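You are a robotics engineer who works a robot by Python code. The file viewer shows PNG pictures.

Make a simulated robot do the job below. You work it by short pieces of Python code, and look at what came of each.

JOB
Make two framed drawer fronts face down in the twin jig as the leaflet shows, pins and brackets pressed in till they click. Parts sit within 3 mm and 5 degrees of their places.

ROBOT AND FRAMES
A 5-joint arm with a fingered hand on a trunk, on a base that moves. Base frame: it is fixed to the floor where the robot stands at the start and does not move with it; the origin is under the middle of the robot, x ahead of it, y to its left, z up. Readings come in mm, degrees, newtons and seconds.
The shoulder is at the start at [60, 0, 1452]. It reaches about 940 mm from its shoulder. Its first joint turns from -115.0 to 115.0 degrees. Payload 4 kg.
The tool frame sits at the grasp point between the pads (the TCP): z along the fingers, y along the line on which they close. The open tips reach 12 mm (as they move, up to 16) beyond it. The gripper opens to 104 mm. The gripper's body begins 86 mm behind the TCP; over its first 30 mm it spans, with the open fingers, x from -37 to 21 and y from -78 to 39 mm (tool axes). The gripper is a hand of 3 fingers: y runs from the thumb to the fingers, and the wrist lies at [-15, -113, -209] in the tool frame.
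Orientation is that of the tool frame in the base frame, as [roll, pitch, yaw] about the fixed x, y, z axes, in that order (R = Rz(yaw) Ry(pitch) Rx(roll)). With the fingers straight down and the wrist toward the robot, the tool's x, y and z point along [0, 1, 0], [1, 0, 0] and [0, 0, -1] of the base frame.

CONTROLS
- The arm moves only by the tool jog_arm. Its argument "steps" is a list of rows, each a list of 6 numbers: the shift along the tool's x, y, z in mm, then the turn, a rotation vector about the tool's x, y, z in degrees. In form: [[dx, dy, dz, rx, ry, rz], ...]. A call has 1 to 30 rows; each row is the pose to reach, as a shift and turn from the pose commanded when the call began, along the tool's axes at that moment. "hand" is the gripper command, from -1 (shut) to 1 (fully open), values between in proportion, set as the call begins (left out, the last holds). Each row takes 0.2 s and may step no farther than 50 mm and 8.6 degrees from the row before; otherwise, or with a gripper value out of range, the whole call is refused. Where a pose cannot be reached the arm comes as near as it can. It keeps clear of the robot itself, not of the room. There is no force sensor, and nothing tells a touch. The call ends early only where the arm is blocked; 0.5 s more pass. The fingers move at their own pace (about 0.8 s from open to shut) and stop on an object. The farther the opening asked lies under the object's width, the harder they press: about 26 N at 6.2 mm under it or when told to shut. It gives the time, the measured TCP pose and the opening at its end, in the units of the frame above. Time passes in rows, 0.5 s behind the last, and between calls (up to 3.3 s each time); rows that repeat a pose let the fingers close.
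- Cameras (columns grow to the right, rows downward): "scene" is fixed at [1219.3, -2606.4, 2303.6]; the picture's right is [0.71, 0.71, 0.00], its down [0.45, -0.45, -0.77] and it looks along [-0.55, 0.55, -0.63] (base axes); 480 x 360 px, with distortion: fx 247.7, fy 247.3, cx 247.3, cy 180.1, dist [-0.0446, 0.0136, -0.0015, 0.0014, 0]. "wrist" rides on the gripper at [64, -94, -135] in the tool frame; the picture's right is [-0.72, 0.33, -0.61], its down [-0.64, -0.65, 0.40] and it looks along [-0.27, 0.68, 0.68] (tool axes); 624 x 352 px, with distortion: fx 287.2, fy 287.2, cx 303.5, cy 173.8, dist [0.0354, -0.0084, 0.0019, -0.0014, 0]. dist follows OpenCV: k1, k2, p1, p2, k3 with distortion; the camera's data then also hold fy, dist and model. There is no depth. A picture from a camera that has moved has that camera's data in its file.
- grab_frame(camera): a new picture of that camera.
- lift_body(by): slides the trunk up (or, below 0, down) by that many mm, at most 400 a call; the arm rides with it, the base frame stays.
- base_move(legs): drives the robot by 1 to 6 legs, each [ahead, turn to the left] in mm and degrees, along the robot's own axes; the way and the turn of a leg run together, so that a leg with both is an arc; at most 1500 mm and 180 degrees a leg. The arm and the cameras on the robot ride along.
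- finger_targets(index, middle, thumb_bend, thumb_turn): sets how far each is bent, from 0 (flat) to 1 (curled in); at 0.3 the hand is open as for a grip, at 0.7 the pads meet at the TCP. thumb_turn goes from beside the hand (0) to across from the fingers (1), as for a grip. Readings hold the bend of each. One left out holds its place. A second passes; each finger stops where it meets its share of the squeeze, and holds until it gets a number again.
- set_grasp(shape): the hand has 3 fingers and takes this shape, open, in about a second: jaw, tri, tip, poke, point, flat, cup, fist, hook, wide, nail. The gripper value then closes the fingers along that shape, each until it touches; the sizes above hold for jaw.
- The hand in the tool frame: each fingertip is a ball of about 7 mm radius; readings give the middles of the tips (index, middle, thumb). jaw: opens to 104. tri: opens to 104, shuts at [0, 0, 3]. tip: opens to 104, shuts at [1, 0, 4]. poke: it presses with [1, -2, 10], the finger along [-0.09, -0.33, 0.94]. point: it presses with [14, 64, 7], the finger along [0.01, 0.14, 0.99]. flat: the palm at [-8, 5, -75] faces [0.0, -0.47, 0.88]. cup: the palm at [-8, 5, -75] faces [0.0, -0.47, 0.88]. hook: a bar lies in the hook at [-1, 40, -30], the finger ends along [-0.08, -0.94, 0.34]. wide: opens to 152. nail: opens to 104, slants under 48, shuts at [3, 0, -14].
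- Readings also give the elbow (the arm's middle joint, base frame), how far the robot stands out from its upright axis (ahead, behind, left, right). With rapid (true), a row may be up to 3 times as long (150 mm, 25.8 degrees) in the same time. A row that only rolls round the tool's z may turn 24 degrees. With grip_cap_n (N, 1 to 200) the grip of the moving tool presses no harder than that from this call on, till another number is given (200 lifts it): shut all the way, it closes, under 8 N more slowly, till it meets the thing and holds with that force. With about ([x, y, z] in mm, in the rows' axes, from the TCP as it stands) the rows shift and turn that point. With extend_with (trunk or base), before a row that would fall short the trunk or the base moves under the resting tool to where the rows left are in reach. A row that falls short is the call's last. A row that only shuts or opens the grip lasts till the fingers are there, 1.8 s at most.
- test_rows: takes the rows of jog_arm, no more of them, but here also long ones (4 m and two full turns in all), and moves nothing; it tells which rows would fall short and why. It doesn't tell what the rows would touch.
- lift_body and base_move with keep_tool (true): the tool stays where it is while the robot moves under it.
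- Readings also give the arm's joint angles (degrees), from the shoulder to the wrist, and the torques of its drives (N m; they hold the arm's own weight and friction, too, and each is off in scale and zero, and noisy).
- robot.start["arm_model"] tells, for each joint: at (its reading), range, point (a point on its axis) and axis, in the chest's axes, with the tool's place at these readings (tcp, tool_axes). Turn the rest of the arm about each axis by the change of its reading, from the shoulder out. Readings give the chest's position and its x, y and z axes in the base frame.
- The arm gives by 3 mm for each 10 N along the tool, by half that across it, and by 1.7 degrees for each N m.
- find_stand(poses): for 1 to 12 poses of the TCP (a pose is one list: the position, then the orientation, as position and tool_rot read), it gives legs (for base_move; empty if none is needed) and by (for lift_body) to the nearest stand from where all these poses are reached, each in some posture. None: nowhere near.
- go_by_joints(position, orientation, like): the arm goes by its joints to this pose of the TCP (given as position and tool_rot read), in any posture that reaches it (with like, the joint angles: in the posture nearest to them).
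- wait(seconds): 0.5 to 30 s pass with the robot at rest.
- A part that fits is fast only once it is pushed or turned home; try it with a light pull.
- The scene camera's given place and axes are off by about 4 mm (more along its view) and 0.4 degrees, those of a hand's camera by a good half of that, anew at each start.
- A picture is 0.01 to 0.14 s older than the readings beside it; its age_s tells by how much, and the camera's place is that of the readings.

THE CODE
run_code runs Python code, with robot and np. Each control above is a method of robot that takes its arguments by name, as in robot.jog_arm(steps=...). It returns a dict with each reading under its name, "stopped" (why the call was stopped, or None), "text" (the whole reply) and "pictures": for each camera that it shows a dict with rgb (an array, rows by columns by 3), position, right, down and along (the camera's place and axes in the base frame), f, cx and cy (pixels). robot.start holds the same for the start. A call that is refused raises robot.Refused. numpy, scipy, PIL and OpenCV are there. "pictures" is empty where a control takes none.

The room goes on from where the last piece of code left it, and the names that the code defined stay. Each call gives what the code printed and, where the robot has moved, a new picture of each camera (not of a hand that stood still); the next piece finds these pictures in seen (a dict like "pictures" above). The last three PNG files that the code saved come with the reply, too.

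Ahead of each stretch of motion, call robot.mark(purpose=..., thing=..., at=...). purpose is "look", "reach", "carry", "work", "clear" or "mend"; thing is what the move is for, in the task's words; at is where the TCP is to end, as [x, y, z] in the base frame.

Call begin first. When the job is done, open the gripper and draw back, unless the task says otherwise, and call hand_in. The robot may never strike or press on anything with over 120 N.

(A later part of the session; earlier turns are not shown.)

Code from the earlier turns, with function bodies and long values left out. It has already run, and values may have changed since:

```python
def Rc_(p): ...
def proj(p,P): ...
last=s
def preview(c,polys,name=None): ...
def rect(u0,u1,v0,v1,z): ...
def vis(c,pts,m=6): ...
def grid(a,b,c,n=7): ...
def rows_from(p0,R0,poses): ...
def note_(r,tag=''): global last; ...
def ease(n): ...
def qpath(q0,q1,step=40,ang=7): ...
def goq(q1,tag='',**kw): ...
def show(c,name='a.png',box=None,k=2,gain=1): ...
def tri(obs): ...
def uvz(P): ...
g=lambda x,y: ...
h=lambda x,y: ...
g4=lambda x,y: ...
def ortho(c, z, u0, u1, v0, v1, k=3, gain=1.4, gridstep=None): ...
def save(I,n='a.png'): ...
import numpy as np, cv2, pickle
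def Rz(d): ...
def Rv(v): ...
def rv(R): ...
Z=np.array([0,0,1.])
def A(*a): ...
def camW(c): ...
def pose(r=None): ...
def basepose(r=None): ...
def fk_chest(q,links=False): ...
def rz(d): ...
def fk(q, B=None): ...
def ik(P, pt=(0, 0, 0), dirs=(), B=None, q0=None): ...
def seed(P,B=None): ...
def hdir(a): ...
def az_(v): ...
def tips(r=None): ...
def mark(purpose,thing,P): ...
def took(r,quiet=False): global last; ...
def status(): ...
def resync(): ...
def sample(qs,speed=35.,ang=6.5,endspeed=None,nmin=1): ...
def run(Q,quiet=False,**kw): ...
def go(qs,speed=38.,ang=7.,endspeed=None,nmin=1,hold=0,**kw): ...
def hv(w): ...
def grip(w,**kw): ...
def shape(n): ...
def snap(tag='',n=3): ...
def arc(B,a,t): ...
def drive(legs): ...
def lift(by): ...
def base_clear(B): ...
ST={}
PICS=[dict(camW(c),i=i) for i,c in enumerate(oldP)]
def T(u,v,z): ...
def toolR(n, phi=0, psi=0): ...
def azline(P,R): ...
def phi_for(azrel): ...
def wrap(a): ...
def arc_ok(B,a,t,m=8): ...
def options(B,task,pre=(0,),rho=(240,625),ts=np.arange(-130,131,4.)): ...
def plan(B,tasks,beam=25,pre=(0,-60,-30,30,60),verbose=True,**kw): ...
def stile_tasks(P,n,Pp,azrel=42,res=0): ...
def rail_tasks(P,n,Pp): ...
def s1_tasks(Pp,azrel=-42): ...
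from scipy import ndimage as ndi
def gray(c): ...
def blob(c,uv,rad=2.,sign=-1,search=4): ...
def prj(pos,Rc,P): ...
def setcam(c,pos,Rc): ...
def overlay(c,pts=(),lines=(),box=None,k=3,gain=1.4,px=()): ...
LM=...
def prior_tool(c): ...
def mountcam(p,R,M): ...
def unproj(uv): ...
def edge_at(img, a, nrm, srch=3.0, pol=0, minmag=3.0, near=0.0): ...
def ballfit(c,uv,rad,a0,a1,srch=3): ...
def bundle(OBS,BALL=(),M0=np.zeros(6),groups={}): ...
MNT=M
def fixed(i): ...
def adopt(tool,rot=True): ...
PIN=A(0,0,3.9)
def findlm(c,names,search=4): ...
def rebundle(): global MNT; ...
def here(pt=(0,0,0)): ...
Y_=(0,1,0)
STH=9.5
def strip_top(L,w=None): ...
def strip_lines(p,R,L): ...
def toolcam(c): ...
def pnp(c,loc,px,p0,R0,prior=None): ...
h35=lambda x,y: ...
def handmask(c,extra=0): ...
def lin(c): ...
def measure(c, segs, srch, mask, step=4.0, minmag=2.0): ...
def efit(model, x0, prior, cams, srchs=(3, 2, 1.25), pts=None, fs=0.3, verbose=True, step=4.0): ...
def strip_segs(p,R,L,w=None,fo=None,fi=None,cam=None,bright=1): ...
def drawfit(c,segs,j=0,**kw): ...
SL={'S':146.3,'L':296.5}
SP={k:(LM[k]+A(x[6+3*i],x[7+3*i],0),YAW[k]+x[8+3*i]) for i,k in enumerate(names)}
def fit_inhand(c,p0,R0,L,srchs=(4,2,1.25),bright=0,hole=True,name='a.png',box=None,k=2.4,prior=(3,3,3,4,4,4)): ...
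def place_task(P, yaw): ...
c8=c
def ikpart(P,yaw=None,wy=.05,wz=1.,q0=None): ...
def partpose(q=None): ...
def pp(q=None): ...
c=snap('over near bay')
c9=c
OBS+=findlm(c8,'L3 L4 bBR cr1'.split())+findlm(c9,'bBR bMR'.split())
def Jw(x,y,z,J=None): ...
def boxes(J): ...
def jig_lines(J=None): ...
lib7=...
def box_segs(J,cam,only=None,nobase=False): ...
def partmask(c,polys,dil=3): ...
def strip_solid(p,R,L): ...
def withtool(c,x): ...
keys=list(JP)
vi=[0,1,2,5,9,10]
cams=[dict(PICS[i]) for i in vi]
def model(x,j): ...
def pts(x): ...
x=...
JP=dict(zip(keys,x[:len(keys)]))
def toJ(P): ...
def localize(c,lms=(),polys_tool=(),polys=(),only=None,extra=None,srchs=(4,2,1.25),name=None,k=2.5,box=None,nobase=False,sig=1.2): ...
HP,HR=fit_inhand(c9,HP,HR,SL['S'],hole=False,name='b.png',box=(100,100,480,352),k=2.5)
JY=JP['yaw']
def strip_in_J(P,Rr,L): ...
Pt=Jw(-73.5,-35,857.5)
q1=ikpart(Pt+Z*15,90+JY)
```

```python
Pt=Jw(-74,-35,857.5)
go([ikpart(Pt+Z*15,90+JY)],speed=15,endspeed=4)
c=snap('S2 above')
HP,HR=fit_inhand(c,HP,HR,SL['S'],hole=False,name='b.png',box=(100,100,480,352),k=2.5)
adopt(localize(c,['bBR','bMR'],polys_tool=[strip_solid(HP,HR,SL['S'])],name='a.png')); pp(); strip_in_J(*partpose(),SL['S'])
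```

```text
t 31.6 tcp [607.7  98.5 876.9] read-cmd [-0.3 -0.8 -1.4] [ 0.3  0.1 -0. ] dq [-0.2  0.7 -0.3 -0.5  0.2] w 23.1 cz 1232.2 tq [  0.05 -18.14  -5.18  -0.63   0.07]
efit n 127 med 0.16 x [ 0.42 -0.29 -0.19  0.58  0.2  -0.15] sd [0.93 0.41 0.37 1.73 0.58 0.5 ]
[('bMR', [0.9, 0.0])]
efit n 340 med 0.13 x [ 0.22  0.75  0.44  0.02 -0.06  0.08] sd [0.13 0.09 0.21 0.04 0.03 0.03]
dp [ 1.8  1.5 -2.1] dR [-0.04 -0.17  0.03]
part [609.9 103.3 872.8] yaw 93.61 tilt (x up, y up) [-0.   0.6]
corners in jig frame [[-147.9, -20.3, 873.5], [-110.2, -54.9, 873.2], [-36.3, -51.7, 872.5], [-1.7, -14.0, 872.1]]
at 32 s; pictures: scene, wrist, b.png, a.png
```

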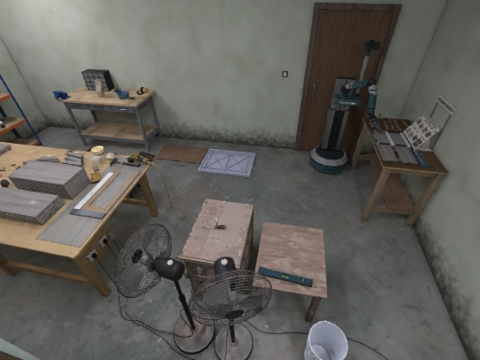

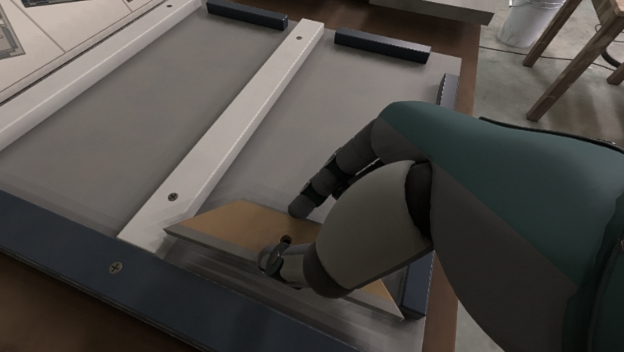

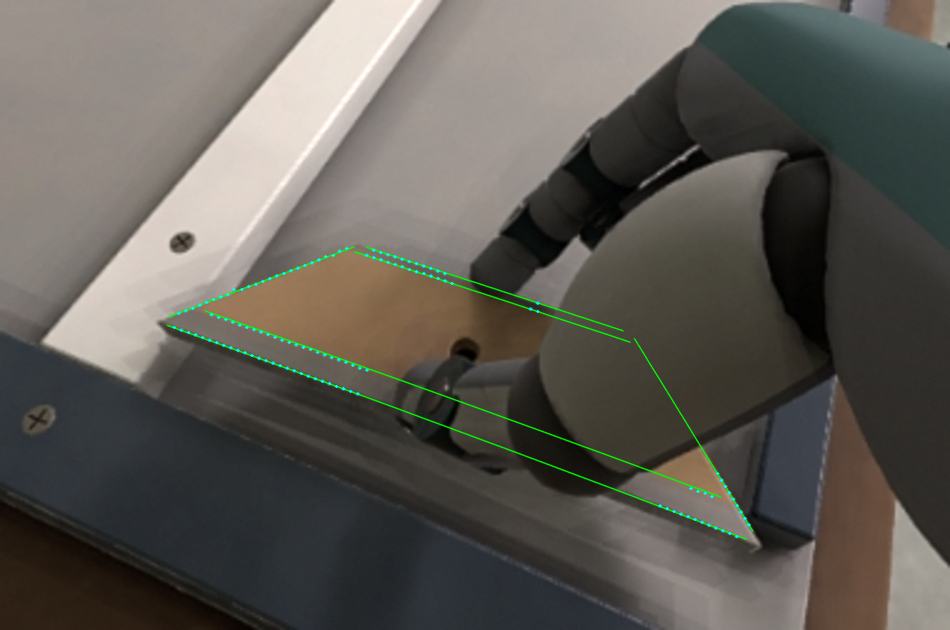

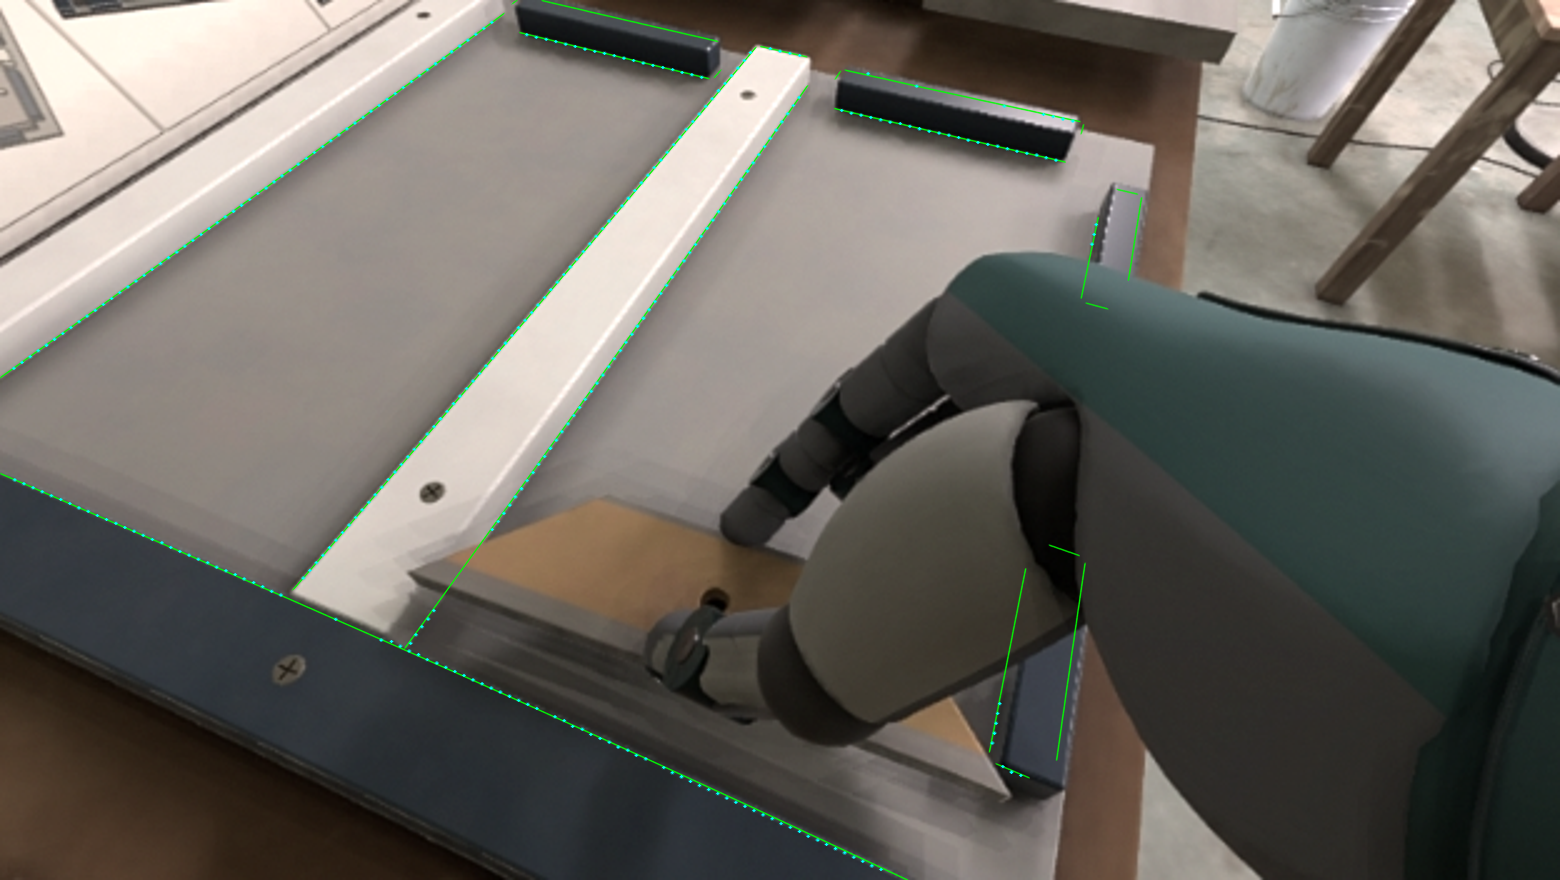

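```python
JP.update(f0=30.,ws=13.5)
Pt=Jw(-73.7,-35,857.4)
go([ikpart(Pt+Z*7,90+JY),ikpart(Pt,90+JY)],speed=8,endspeed=2)
ca=snap('S2 down'); print(last['fingertips'])
grip(43); print(last['fingertips'])
c=snap('S2 released')
def fit_flat(c,P,yaw,L,z=None,name='b.png',bright=0,srchs=(4,2,1.25),polys=(),box=None,k=2.5,free_z=.3,tilt=.01,hole=True):
    f_=dict(fixed(c)); f_['mask']=handmask(c)
    if len(polys): f_['mask']|=partmask(f_,polys)
    P=np.array(P,float); R0=Rz(yaw)
    model=lambda x,j:(f_,strip_segs(P+x[:3],R0@Rv(x[3:]),L,cam=f_['position'],bright=bright))
    a=proj(f_,P)[0]; hp=None
    if hole and 8<a[0]<616 and 8<a[1]<344 and not f_['mask'][int(a[1]),int(a[0])]: hp=blob(c,a,rad=287*2.7/np.linalg.norm(P-f_['position']),search=5)
    x=efit(model,np.zeros(6),[4,4,free_z,tilt,tilt,3],[f_],srchs,(lambda x:(proj(f_,P+x[:3])[0]-hp)*3) if hp is not None else None,step=3)
    if name: save(drawfit(*model(x,0),0,box=box,k=k),name)
    P=P+x[:3]; R=R0@Rv(x[3:]); print('hole J',toJ(P).round(2),'yaw J',wrap(az_(R[:,0])-JY).round(2),'tilt',x[3:5]); strip_in_J(P,R,L); return P,R
P_,R_=partpose()
tl=localize(c,['bMR','bML'],polys=[strip_solid(P_,R_,SL['S'])]); adopt(tl)
P_,R_=fit_flat(c,Pt,az_(R_[:,0]),SL['S'],free_z=1)
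print([toJ(tl[0]+tl[1]@t).round(1) for t in tips()])
show(ca,'a.png',k=2.5,gain=1.4)
```

```text
t 33.3 tcp [607.2  98.2 862.2] read-cmd [-0.8 -0.8 -0.6] [-0.1  0.1  0.2] dq [-0.2  0.6 -0.3 -0.5 -0.1] w 23.1 cz 1232.2 tq [ -0.09 -18.32  -4.85  -0.68   0.09]
[[0.2, 18.2, 3.7], [-9.6, -1.9, -58.7], [2.9, -20.6, 3.7]]
t 34.5 tcp [607.2  98.5 862.6] read-cmd [-0.8 -0.6 -0.2] [-0.1  0.1  0.2] dq [-0.2  0.6 -0.3 -0.5 -0.1] w 42.7 cz 1232.2 tq [  0.04 -17.97  -5.01  -0.48   0.01]
[[-0.1, 28.3, 3.9], [-7.8, -2.8, -48.2], [0.8, -30.2, 3.7]]
[('bMR', [0.6, -0.9]), ('bML', [1.2, -1.4])]
efit n 348 med 0.16 x [ 0.19  0.68 -0.46  0.06 -0.05  0.01] sd [0.08 0.07 0.13 0.03 0.03 0.03]
dp [ 1.7  0.6 -1.5] dR [-0.18 -0.11  0.13]
efit n 152 med 0.12 x [-0.06  0.35 -1.66 -0.   -0.   -0.96] sd [0.11 0.11 0.26 0.01 0.01 0.06]
hole J [-73.75 -34.65 855.74] yaw J 91.09 tilt [-0. -0.]
corners in jig frame [[-147.2, -17.9, 855.7], [-110.3, -53.4, 855.7], [-36.5, -52.0, 855.7], [-1.0, -15.2, 855.7]]
[array([-72.8, -67.5, 855.7]), array([-111. ,  -44.4,  897.5]), array([-74.6,  -9.9, 865.7])]
at 35 s; pictures: scene, wrist, b.png, a.png
```

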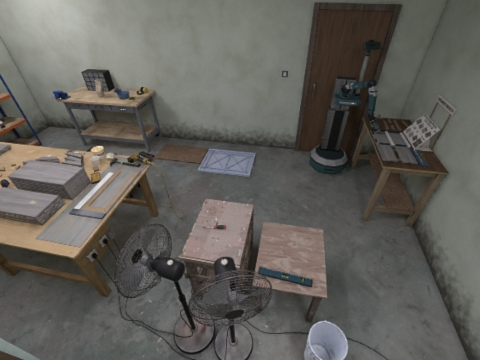

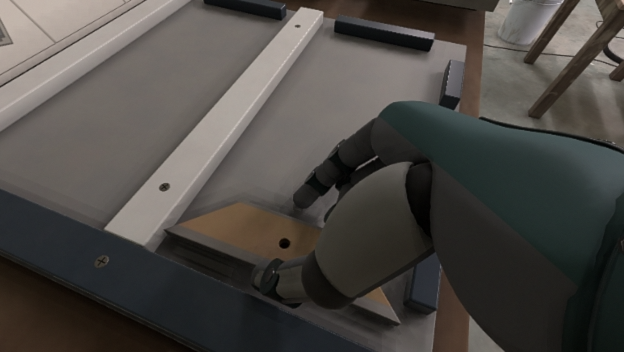

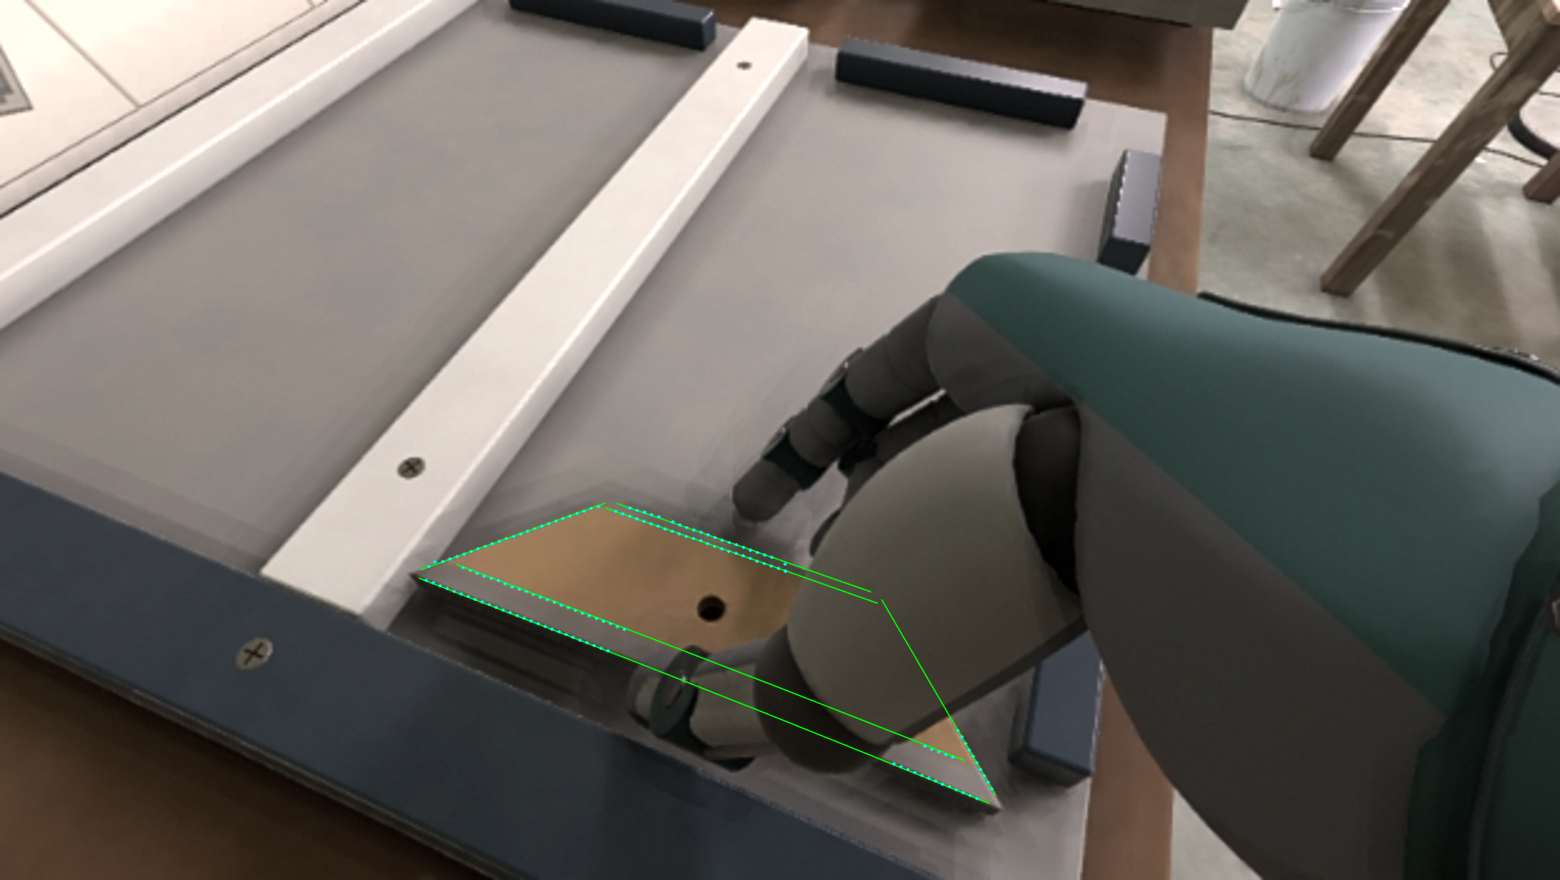

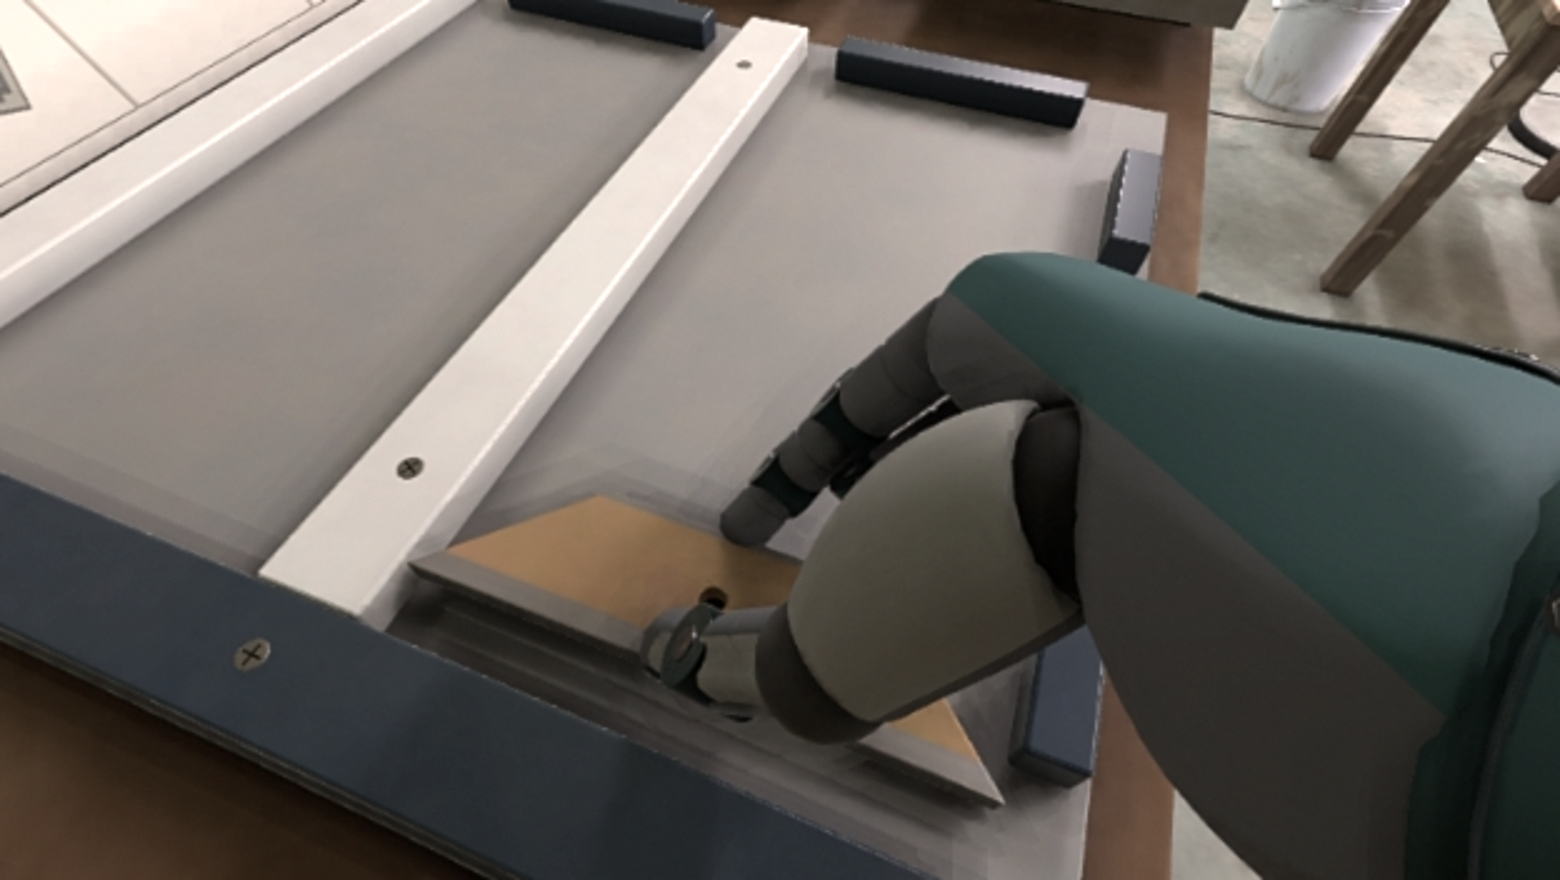

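```python
def ikdir(P,pt,n,roll,q0=None,wn=1.):
    # pinch line along azimuth n, its finger end lower than its thumb end by roll degrees
    y=hdir(n)*np.cos(np.radians(roll))-Z*np.sin(np.radians(roll)); return ik(np.array(P,float),pt,[(Y_,y,wn)],q0=q0)
IX=tips()[0]; TH=tips()[2]
R=fk(ST['q'])[1]; n0=az_(R[:,1]); print(n0,np.degrees(np.arcsin(-R[2,1])))
qa=ikdir(Jw(-73.5,-64,854.6),IX,n0+6,20); qb=ikdir(Jw(-73.2,-52,854.4),IX,n0+6,21); qc=ikdir(Jw(-73,-41.3,854.4),IX,n0+6,21)
for q in (qa,qb,qc): p,R=fk(q); print(q,toJ(p+R@TH),np.degrees(np.arccos(-R[2,2])))
mark('work','push the short strip against the left fence',fk(qc)[0])
go([qa,qb,qc],speed=8,ang=4,endspeed=2); print(last['fingertips'])
c=snap('S2 pushed')
tl=localize(c,['bMR','bML'],polys=[strip_solid(Jw(-73.7,-18,855.7),Rz(90+JY),SL['S'])]); 
P_,R_=fit_flat(c,Jw(-73.7,-18.3,855.7),90+JY,SL['S'],free_z=1)
print([toJ(tl[0]+tl[1]@t).round(1) for t in tips()])
```

```text
-86.41384914132054 9.152666771247626
[-47.27  55.26  98.99   3.17  46.66] [-80.77  -9.66 875.04] 26.270981897302953
[-48.15  54.74  99.91   3.82  47.44] [-80.41   1.98 875.79] 26.74017976096182
[-48.95  54.11 101.78   2.25  48.52] [-80.22  12.67 875.8 ] 27.08009895782232
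t 37.7 tcp [605.3 121.4 867.5] read-cmd [-0.5 -0.3 -0.5] [ 0.1 -0.1 -0.1] dq [-0.1  0.4 -0.2 -0.5 -0. ] w 41.7 cz 1232.2 tq [ -0.6  -17.1   -5.26   0.05   0.02]
[[-0.1, 28.3, 3.9], [-8.8, -3.6, -46.8], [-0.6, -28.7, 2.6]]
[('bML', [0.5, -0.7])]
efit n 204 med 0.17 x [ 0.04  0.26 -0.52 -0.12  0.1   0.13] sd [0.15 0.11 0.18 0.05 0.12 0.04]
efit n 138 med 0.16 x [-0.06  0.28  1.23 -0.    0.   -0.06] sd [0.18 0.14 0.43 0.01 0.01 0.14]
hole J [-73.75 -18.02 856.93] yaw J 89.94 tilt [-0.  0.]
corners in jig frame [[-146.9, 0.1, 856.9], [-110.7, -36.1, 856.9], [-36.8, -36.2, 856.9], [-0.6, 0.0, 856.9]]
[array([-73.5, -41.9, 855.2]), array([-98.7, -32. , 909.4]), array([-82. ,  10.3, 876.6])]
at 38 s; pictures: scene, wrist, b.png
```

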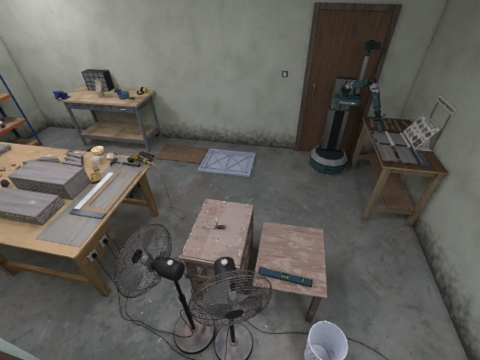

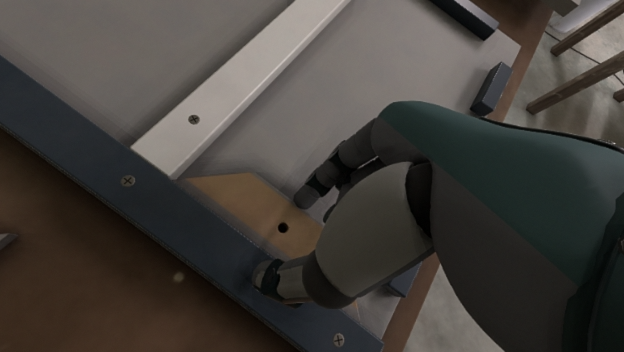

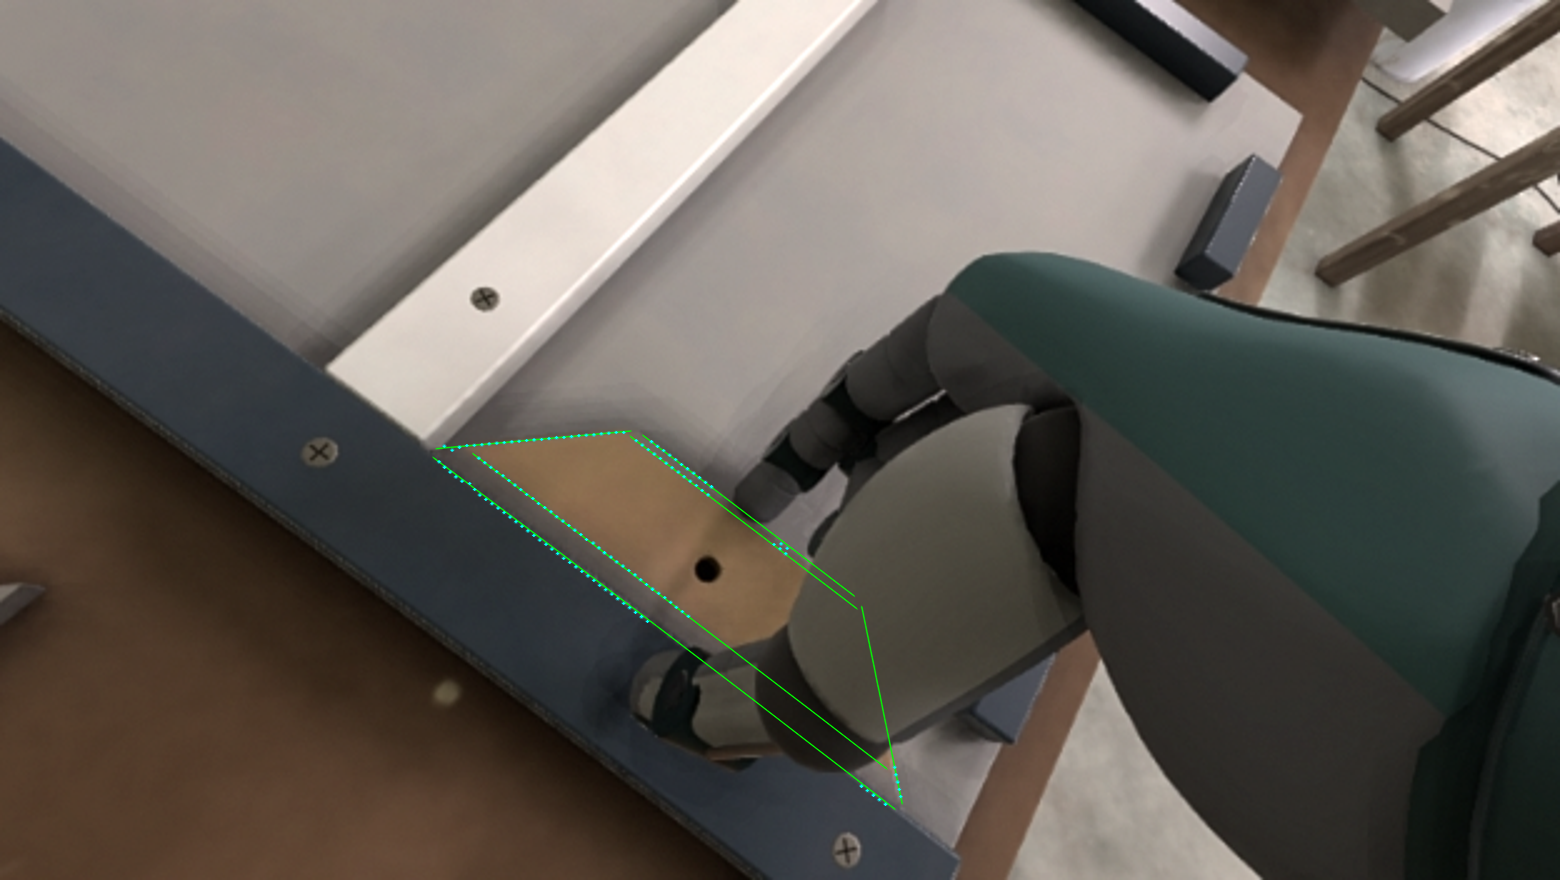

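```python
adopt(tl)
PLACED={'nl':(P_,R_,'S')}
def ballov(c,box,k=6,gain=2,lines=(),rads=(6.9,6.9,8.8)):
    tc=toolcam(c); Ls=list(lines)
    for t,r_ in zip(tips(c['r']),rads):
        d=t-tc['position']; d/=np.linalg.norm(d); a=np.cross(d,Z); a/=np.linalg.norm(a); b=np.cross(d,a)
        Ls.append([t+r_*(a*np.cos(x)+b*np.sin(x)) for x in np.linspace(0,2*np.pi,25)])
    return overlay(tc,lines=Ls,box=box,k=k,gain=gain)
c6=PICS[6]; tl6=localize(c6,'L2 L3 L4 S1 S3 S4 scrB cr2 cr3 cr4'.split(),only=[],extra=lambda cp:sum([strip_segs(SP[k][0],Rz(SP[k][1]),SL[k[0]],cam=cp) for k in ('L2','L3','L4','S1','S3')],[]))
P6,R6=fit_flat(c6,SP['S2'][0],SP['S2'][1],SL['S'],name=None,bright=1,free_z=.3)
print([(R6.T@(tl6[0]+tl6[1]@t-P6)).round(1) for t in tips(c6['r'])])
save(np.hstack([ballov(c6,(235,170,345,310)),ballov(PICS[10],(235,170,345,310))]),'a.png')
seq=stile_tasks(SP['S3'][0][:2],SP['S3'][1],(616,-118),res=3)+rail_tasks((885,386),-1,(650,-10))
pl3=plan(ST['B'],seq,beam=15)
seq=stile_tasks(SP['S4'][0][:2],SP['S4'][1],(616,-118),res=3)+rail_tasks((885,386),-1,(650,-10))
pl4=plan(ST['B'],seq,beam=15)
```

```text
dp [ 1.3  0.  -0.7] dR [-0.33 -0.04  0.09]
[('L2', [-0.4, 0.9]), ('L3', [-0.2, 0.5]), ('L4', [-0.8, 0.6]), ('S1', [-0.6, 1.0]), ('S3', [-0.4, 0.8]), ('S4', [-0.2, 0.7]), ('scrB', [-0.6, 0.5]), ('cr2', [-0.4, 0.8]), ('cr3', [-0.3, 0.6]), ('cr4', [-0.2, 0.8])]
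efit n 805 med 0.11 x [ 0.42  0.32  0.57 -0.   -0.09 -0.15] sd [0.17 0.25 0.16 0.04 0.02 0.05]
efit n 115 med 0.09 x [ 0.39  0.31 -0.15  0.    0.   -0.39] sd [0.14 0.13 0.21 0.01 0.01 0.06]
hole J [ -5.38 194.9  850.86] yaw J 176.71 tilt [0. 0.]
corners in jig frame [[-27.7, 122.9, 850.9], [10.6, 157.0, 850.9], [14.8, 230.7, 850.9], [-19.3, 269.0, 850.9]]
[array([-21.2,  -0.8,  -1.4]), array([ 2.9, 43. , 32.1]), array([22. , -0.2,  0.7])]
cost 1620
  legs [[506.0, 30.0]] B [294.  31. -60.] rho 520 j1 -102 clear 111
  legs [[-267.0, -18.0]] B [197. 278. -78.] rho 341 j1 -34 clear 72
  legs [[-168.0, 2.0]] B [158. 441. -76.] rho 599 j1 -75 clear 44
  legs [[421.0, -10.0]] B [227.  26. -86.] rho 306 j1 -87 clear 152
cost 1782
  legs [[577.0, 34.0]] B [331. -29. -56.] rho 404 j1 -93 clear 75
  legs [[-336.0, -22.0]] B [199. 277. -78.] rho 338 j1 -34 clear 72
  legs [[-169.0, 2.0]] B [159. 441. -76.] rho 598 j1 -75 clear 43
  legs [[421.0, -10.0]] B [228.  26. -86.] rho 305 j1 -87 clear 150
at 38 s; pictures: a.png
```

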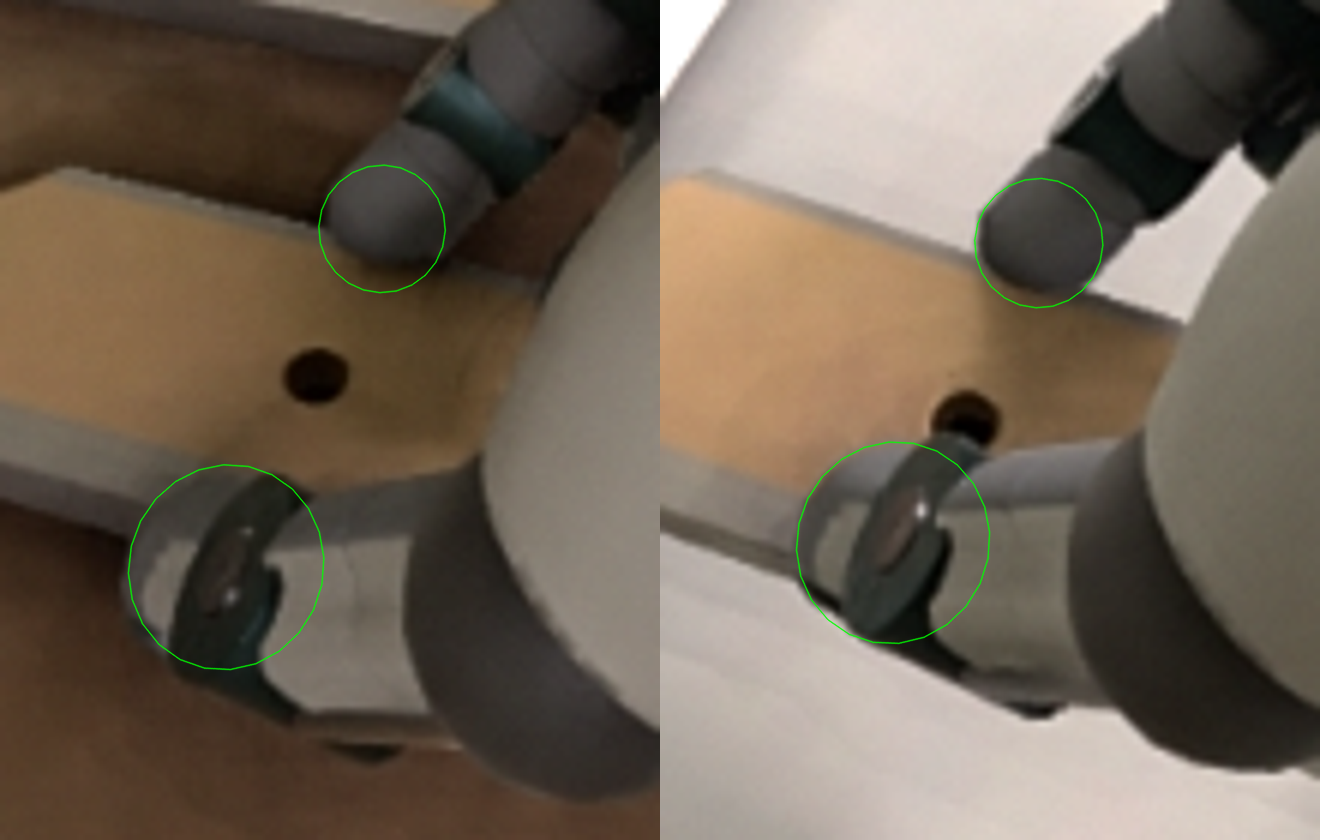

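```python
lib8=r'''
HANDPTS=np.array([[x,y,z] for x in(-28,24) for y,z in((-68,0),(70,0),(70,-50),(-70,-60),(40,-125),(-80,-125))]+[[0,0,12],[84,-94,-135],[64,-114,-135],[64,-94,-160],[-15,-113,-209],[-50,-113,-209],[20,-113,-209]],float)
def env_clear(P):
    P=np.atleast_2d(P); u,v,z=P.T
    on=(u>495)&(abs(v)<615)
    h=np.where(v>175,852,np.where(v>-200,872,np.where(u>850,905,880)))
    d=np.where(on,z-h,1e3)
    ln=A(-.845,0,.535); dl=(P-A(920,0,842))@ln; dl=np.maximum(dl,np.maximum(abs(v)-215,z-1120)); 
    return np.minimum(np.minimum(d,dl),np.minimum(855-v,1180-u)).min()
def hand_clear(q,B=None,extra=None):
    p,R=fk(q,B); H=HANDPTS if extra is None else np.r_[HANDPTS,extra]; return env_clear(H@R.T+p)
def base_path(B,legs,n=8):
    out=[np.array(B,float)]
    for a,t in legs:
        b=out[-1]; out+=[arc(b,a*k,t*k) for k in np.linspace(0,1,n+1)[1:]]
    return out
def best_mid(q0,q1,legs,extra=None,need=12):
    Bs=base_path(ST['B'],legs); res=[]
    for f1 in (0,.25,.5,.75,1):
        for f2 in (0,.5,1):
            for dz in (0,-8,-16):
                qm=q0+(q1-q0)*A(f1,f2,f2,f2,f2)+A(0,dz,0,0,0)
                path=[(q0+(qm-q0)*t,Bs[0]) for t in np.linspace(0,1,6)]+[(qm,b) for b in Bs]+[(qm+(q1-qm)*t,Bs[-1]) for t in np.linspace(0,1,6)]
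                cl=min(hand_clear(q,b,extra) for q,b in path[1:-1]); P=np.array([fk(q,b)[0] for q,b in path])
                res.append((np.linalg.norm(np.diff(P,axis=0),axis=1).sum()+(0 if (f1==1 and f2==1 and dz==0) else 60)+50*max(0,need-cl),cl,qm,(f1,f2,dz)))
    b=min(res,key=lambda r:r[0]); print('mid',b[3],'len',round(b[0]),'clear',round(b[1])); return b[2],b[1]
def ikB(P,pt,dirs,B):
    best=None
    for r_ in (0,50,-50):
        q=ik(np.array(P,float),pt,dirs,B=B,q0=seed(np.array(P,float),B)+A(0,0,0,0,r_)); e=ik.err+sum(ik.ang)
        if best is None or e<best[0]-1e-3: best=(e,q)
    if best[0]>1: print('ikB residual',best[0])
    return best[1]
def raise_q(h,q=None,d=(0,0,0)):
    q=ST['q'] if q is None else q; p,R=fk(q); return ik(p+Z*h+np.array(d,float),dirs=[((0,0,1),R[:,2],.5),(Y_,R[:,1],.5)],q0=q)
def strip_extra(names): return lambda cp:sum([strip_segs(SP[k][0],Rz(SP[k][1]),SL[k[0]],cam=cp) for k in names],[])
'''
open('lib8.py','w').write(lib8); exec(lib8)
legs=pl3[0][2]; B1=pl3[0][1]
P,n=SP['S3']; G=A(P[0],P[1],850.3)+hdir(n)*.9
q_pre=ikB(G+Z*60,PIN,[(Y_,hdir(n),1)],B1); print(q_pre)
qa=raise_q(8,d=Jw(0,-3,0)-Jw(0,0,0)); qb=raise_q(70)
qm,cl=best_mid(qb,q_pre,legs); assert cl>8
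mark('reach','short frame strip for the near right',G)
go([qa,qb,qm],hand=hv(48))
drive(legs)
ST['dp']=A(0,0,-1); ST['dR']=np.eye(3)
c=snap('pre S3'); show(c,'a.png',k=2.5,gain=1.3); print(fk(ST['q']))
```

```text
[-102.2    62.99   89.01  -25.85   56.6 ]
mid (1, 1, 0) len 767 clear 28
t 42.3 tcp [841.4 646.7 910.3] read-cmd [-1.   2.9 -2.2] [ 0.1 -0.1  0.2] dq [-0.2  0.5 -0.1 -0.6 -0.3] w 47.5 cz 1232.2 tq [ -0.23 -21.    -7.92  -0.6    0.06]
base [ 293.4   26.4  -60.1 1232.8] off [-0.5 -4.3 -0.5  0.6]
t 45.2 tcp [820.  475.6 910.8] read-cmd [-2.5  0.9 -2.3] [ 0.4 -0.3  0.2] dq [-0.1  0.5 -0.  -0.7 -0.3] w 47.5 cz 1232.8 tq [ -0.35 -21.49  -7.54  -0.67   0.03]
(array([821.2 , 474.66, 912.78]), array([[-0.  ,  1.  , -0.  ],
       [ 0.74,  0.  ,  0.67],
       [ 0.67, -0.  , -0.74]]))
at 45 s; pictures: scene, wrist, a.png
```

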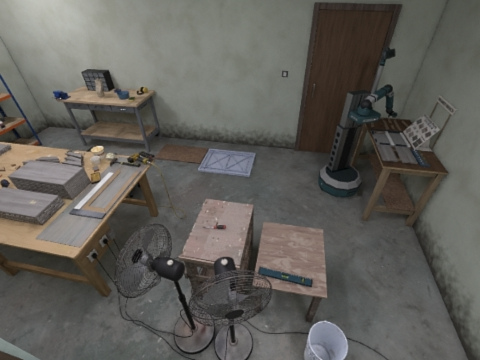

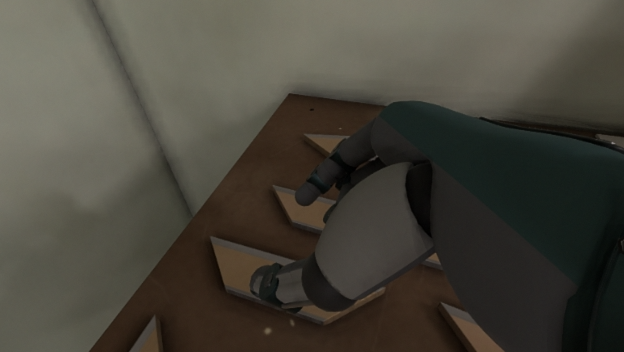

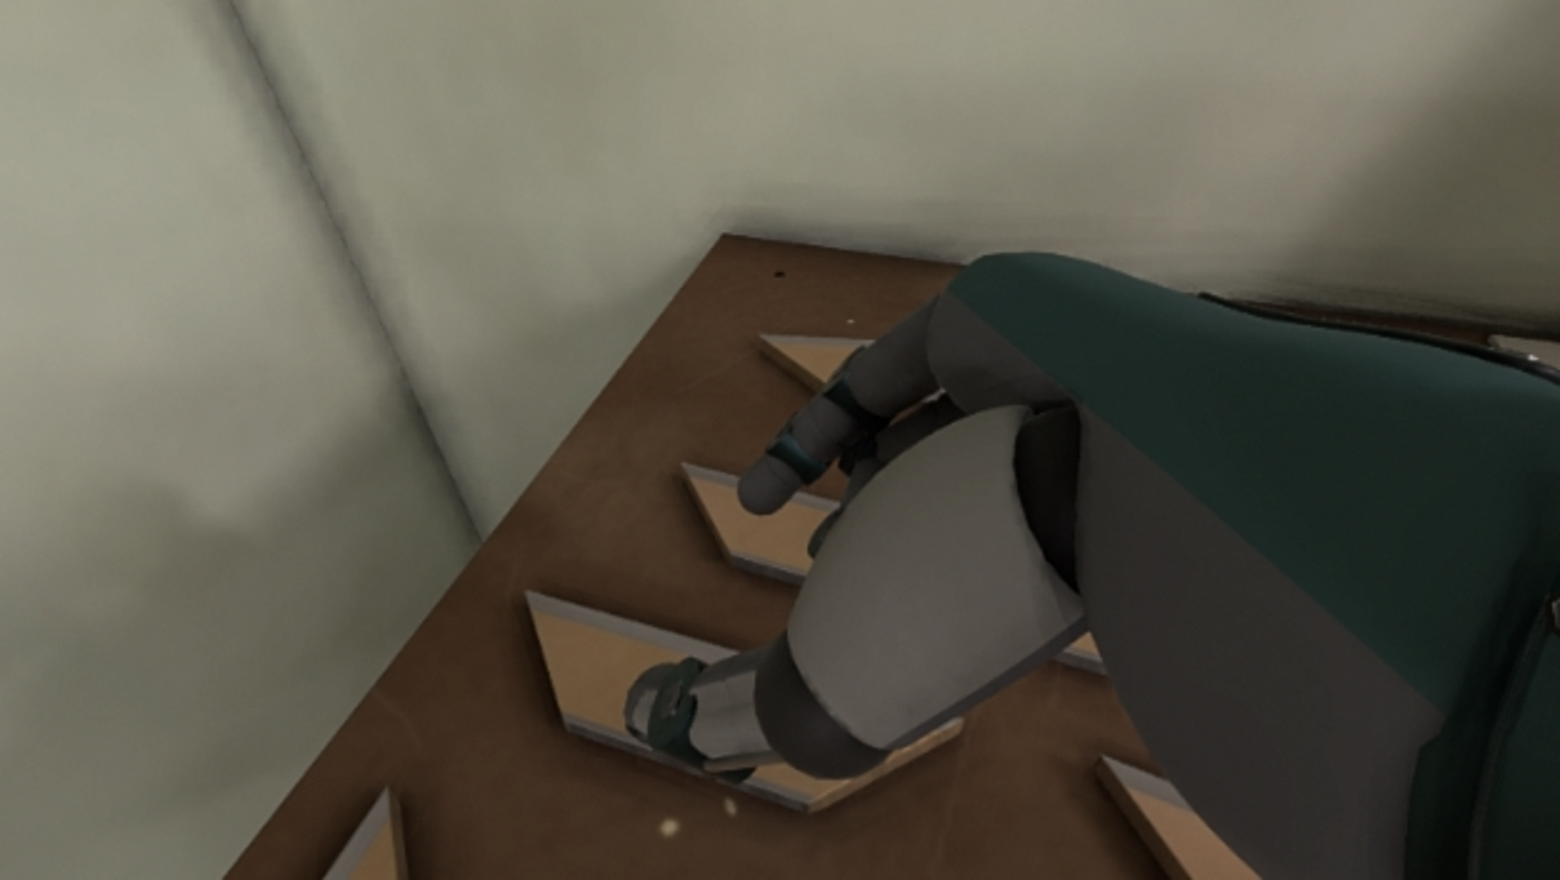

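```python
adopt(localize(c,['scrB','cr3'],only=[],extra=strip_extra(['S3','L3','L4','S1','L2']),name='a.png',k=1.6))
def descend(G,n,hs=(25,10,0),pt=None,**kw):
    pt=PIN if pt is None else pt
    qs=[ik(G+Z*h,pt,[(Y_,hdir(n),1)]) for h in hs]; print('phi',np.degrees(np.arccos(-fk(qs[-1])[1][2,2])).round(1)); return go(qs,speed=20,endspeed=2.5,**kw)
descend(G,n); print(last['fingertips'])
c=snap('at S3'); tl=localize(c,['scrB','S3'],only=[],extra=strip_extra(['S3','L3','L4','S1','L2']),name='b.png')
print([(Rz(n).T@(tl[0]+tl[1]@t-P)).round(1) for t in tips()],(tl[0]-fk(ST['q'])[0]).round(1))
```

```text
[('scrB', [0.5, -0.8]), ('cr3', [1.0, -1.9])]
efit n 122 med 0.09 x [-0.81  0.24 -0.2  -0.03  0.12  0.03] sd [0.12 0.24 0.29 0.11 0.07 0.06]
dp [-1.8  1.3 -2. ] dR [ 0.06 -0.32  0.28]
phi 42.8
t 47.2 tcp [817.2 484.  850.8] read-cmd [-0.5  0.4 -2.4] [ 0.1 -0.1 -0. ] dq [-0.2  0.6 -0.2 -0.9 -0.2] w 47.5 cz 1232.8 tq [ -0.28 -21.58  -7.31  -0.62   0.06]
[[0.6, 31.1, 3.9], [-8.8, -3.6, -46.8], [-0.3, -32.0, 3.7]]
[('scrB', [0.3, 1.3]), ('S3', [0.8, 1.1])]
efit n 429 med 0.1 x [ 0.15  0.43  1.54 -0.03  0.    0.02] sd [0.09 0.14 0.15 0.04 0.04 0.04]
[array([32.3,  0.9,  0.4]), array([ -2.5, -40.4,  31.1]), array([-30.8,   0.2,  -0.2])] [0.3 0.5 0.7]
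at 47 s; pictures: scene, wrist, a.png, b.png
```

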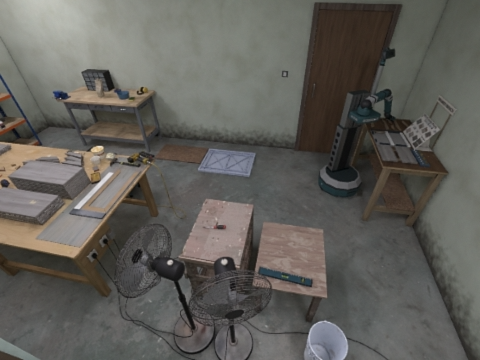

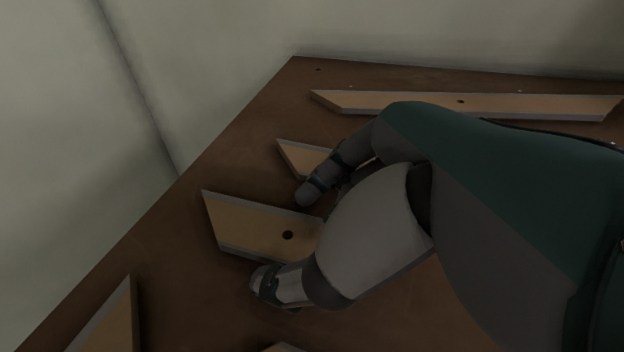

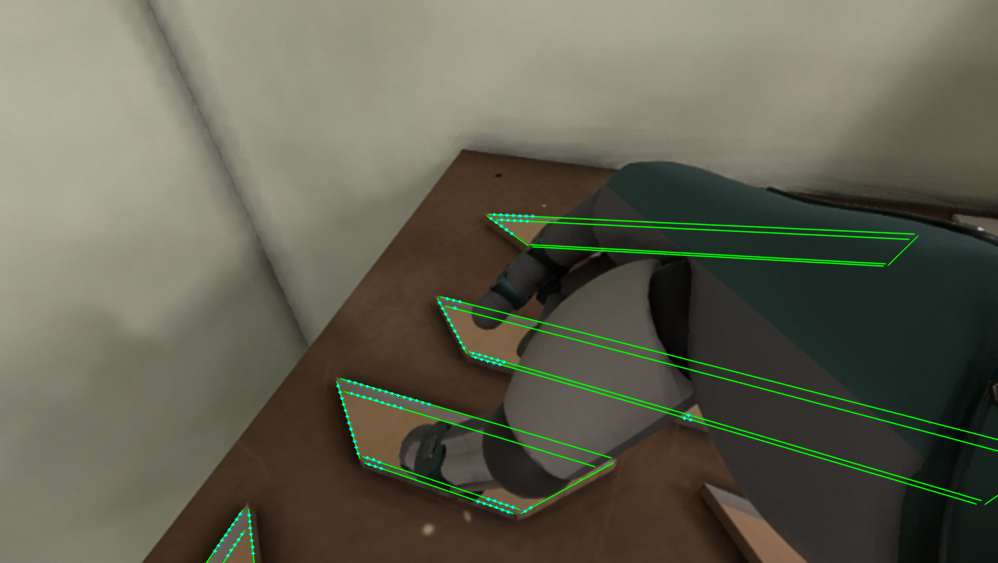

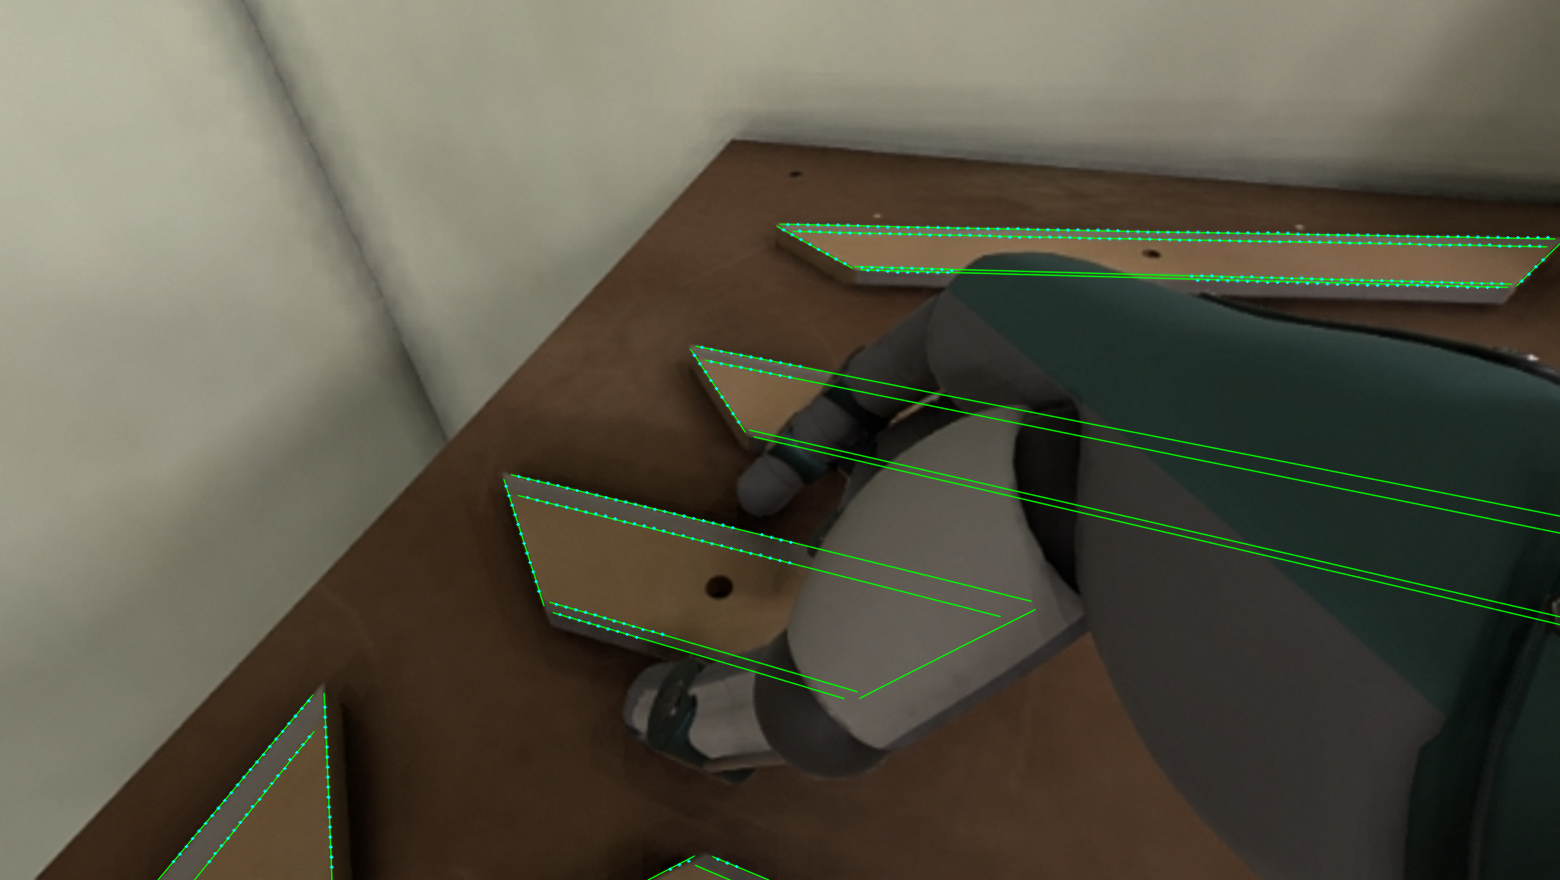

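```python
adopt(tl)
G=A(P[0],P[1],849.2)+hdir(n)*.9
qg=ikdir(G,PIN,n,1.5)
run([qg]*2,quiet=True)
run([qg]*2,hand=-1,grip_cap_n=6); print(last['fingertips'])
ca=snap('S3 closed'); tl=localize(ca,['scrB'],only=[],extra=strip_extra(['L3','L4','S1','L2']))
P6,R6=fit_flat(ca,P,n,SL['S'],name=None,bright=1,free_z=.3)
print([(R6.T@(tl[0]+tl[1]@t-P6)).round(1) for t in tips()])
save(ballov(ca,(150,130,420,330),k=5))
```

```text
dp [-1.5  1.8 -1.3] dR [ 0.17 -0.46  0.17]
t 49.7 tcp [819.2 482.5 852.4] read-cmd [ 1.4 -1.2  0.3] [ 0.1 -0.1  0. ] dq [-0.1  0.4 -0.  -1.  -0.3] w 31.8 cz 1232.8 tq [ -0.45 -18.19  -4.7    0.38  -0.1 ]
[[1.1, 25.3, 3.8], [-9.1, -4.4, -54.0], [-0.3, -21.7, 3.6]]
[('scrB', [0.8, -0.3])]
efit n 347 med 0.1 x [-0.97  0.35  0.28 -0.01  0.05  0.08] sd [0.1  0.18 0.19 0.04 0.06 0.05]
efit n 98 med 0.06 x [ 3.96 -0.24  0.13  0.   -0.    0.87] sd [0.18 0.15 0.23 0.01 0.01 0.16]
hole J [144.24 343.31 851.14] yaw J 0.51 tilt [ 0. -0.]
corners in jig frame [[161.7, 416.6, 851.1], [125.8, 380.1, 851.1], [126.5, 306.2, 851.1], [163.0, 270.3, 851.1]]
[array([23. , -0.1, -0.2]), array([ -6.5, -45.4,  37.3]), array([-24. ,  -0.6,   0.2])]
at 50 s; pictures: scene, wrist, a.png
```

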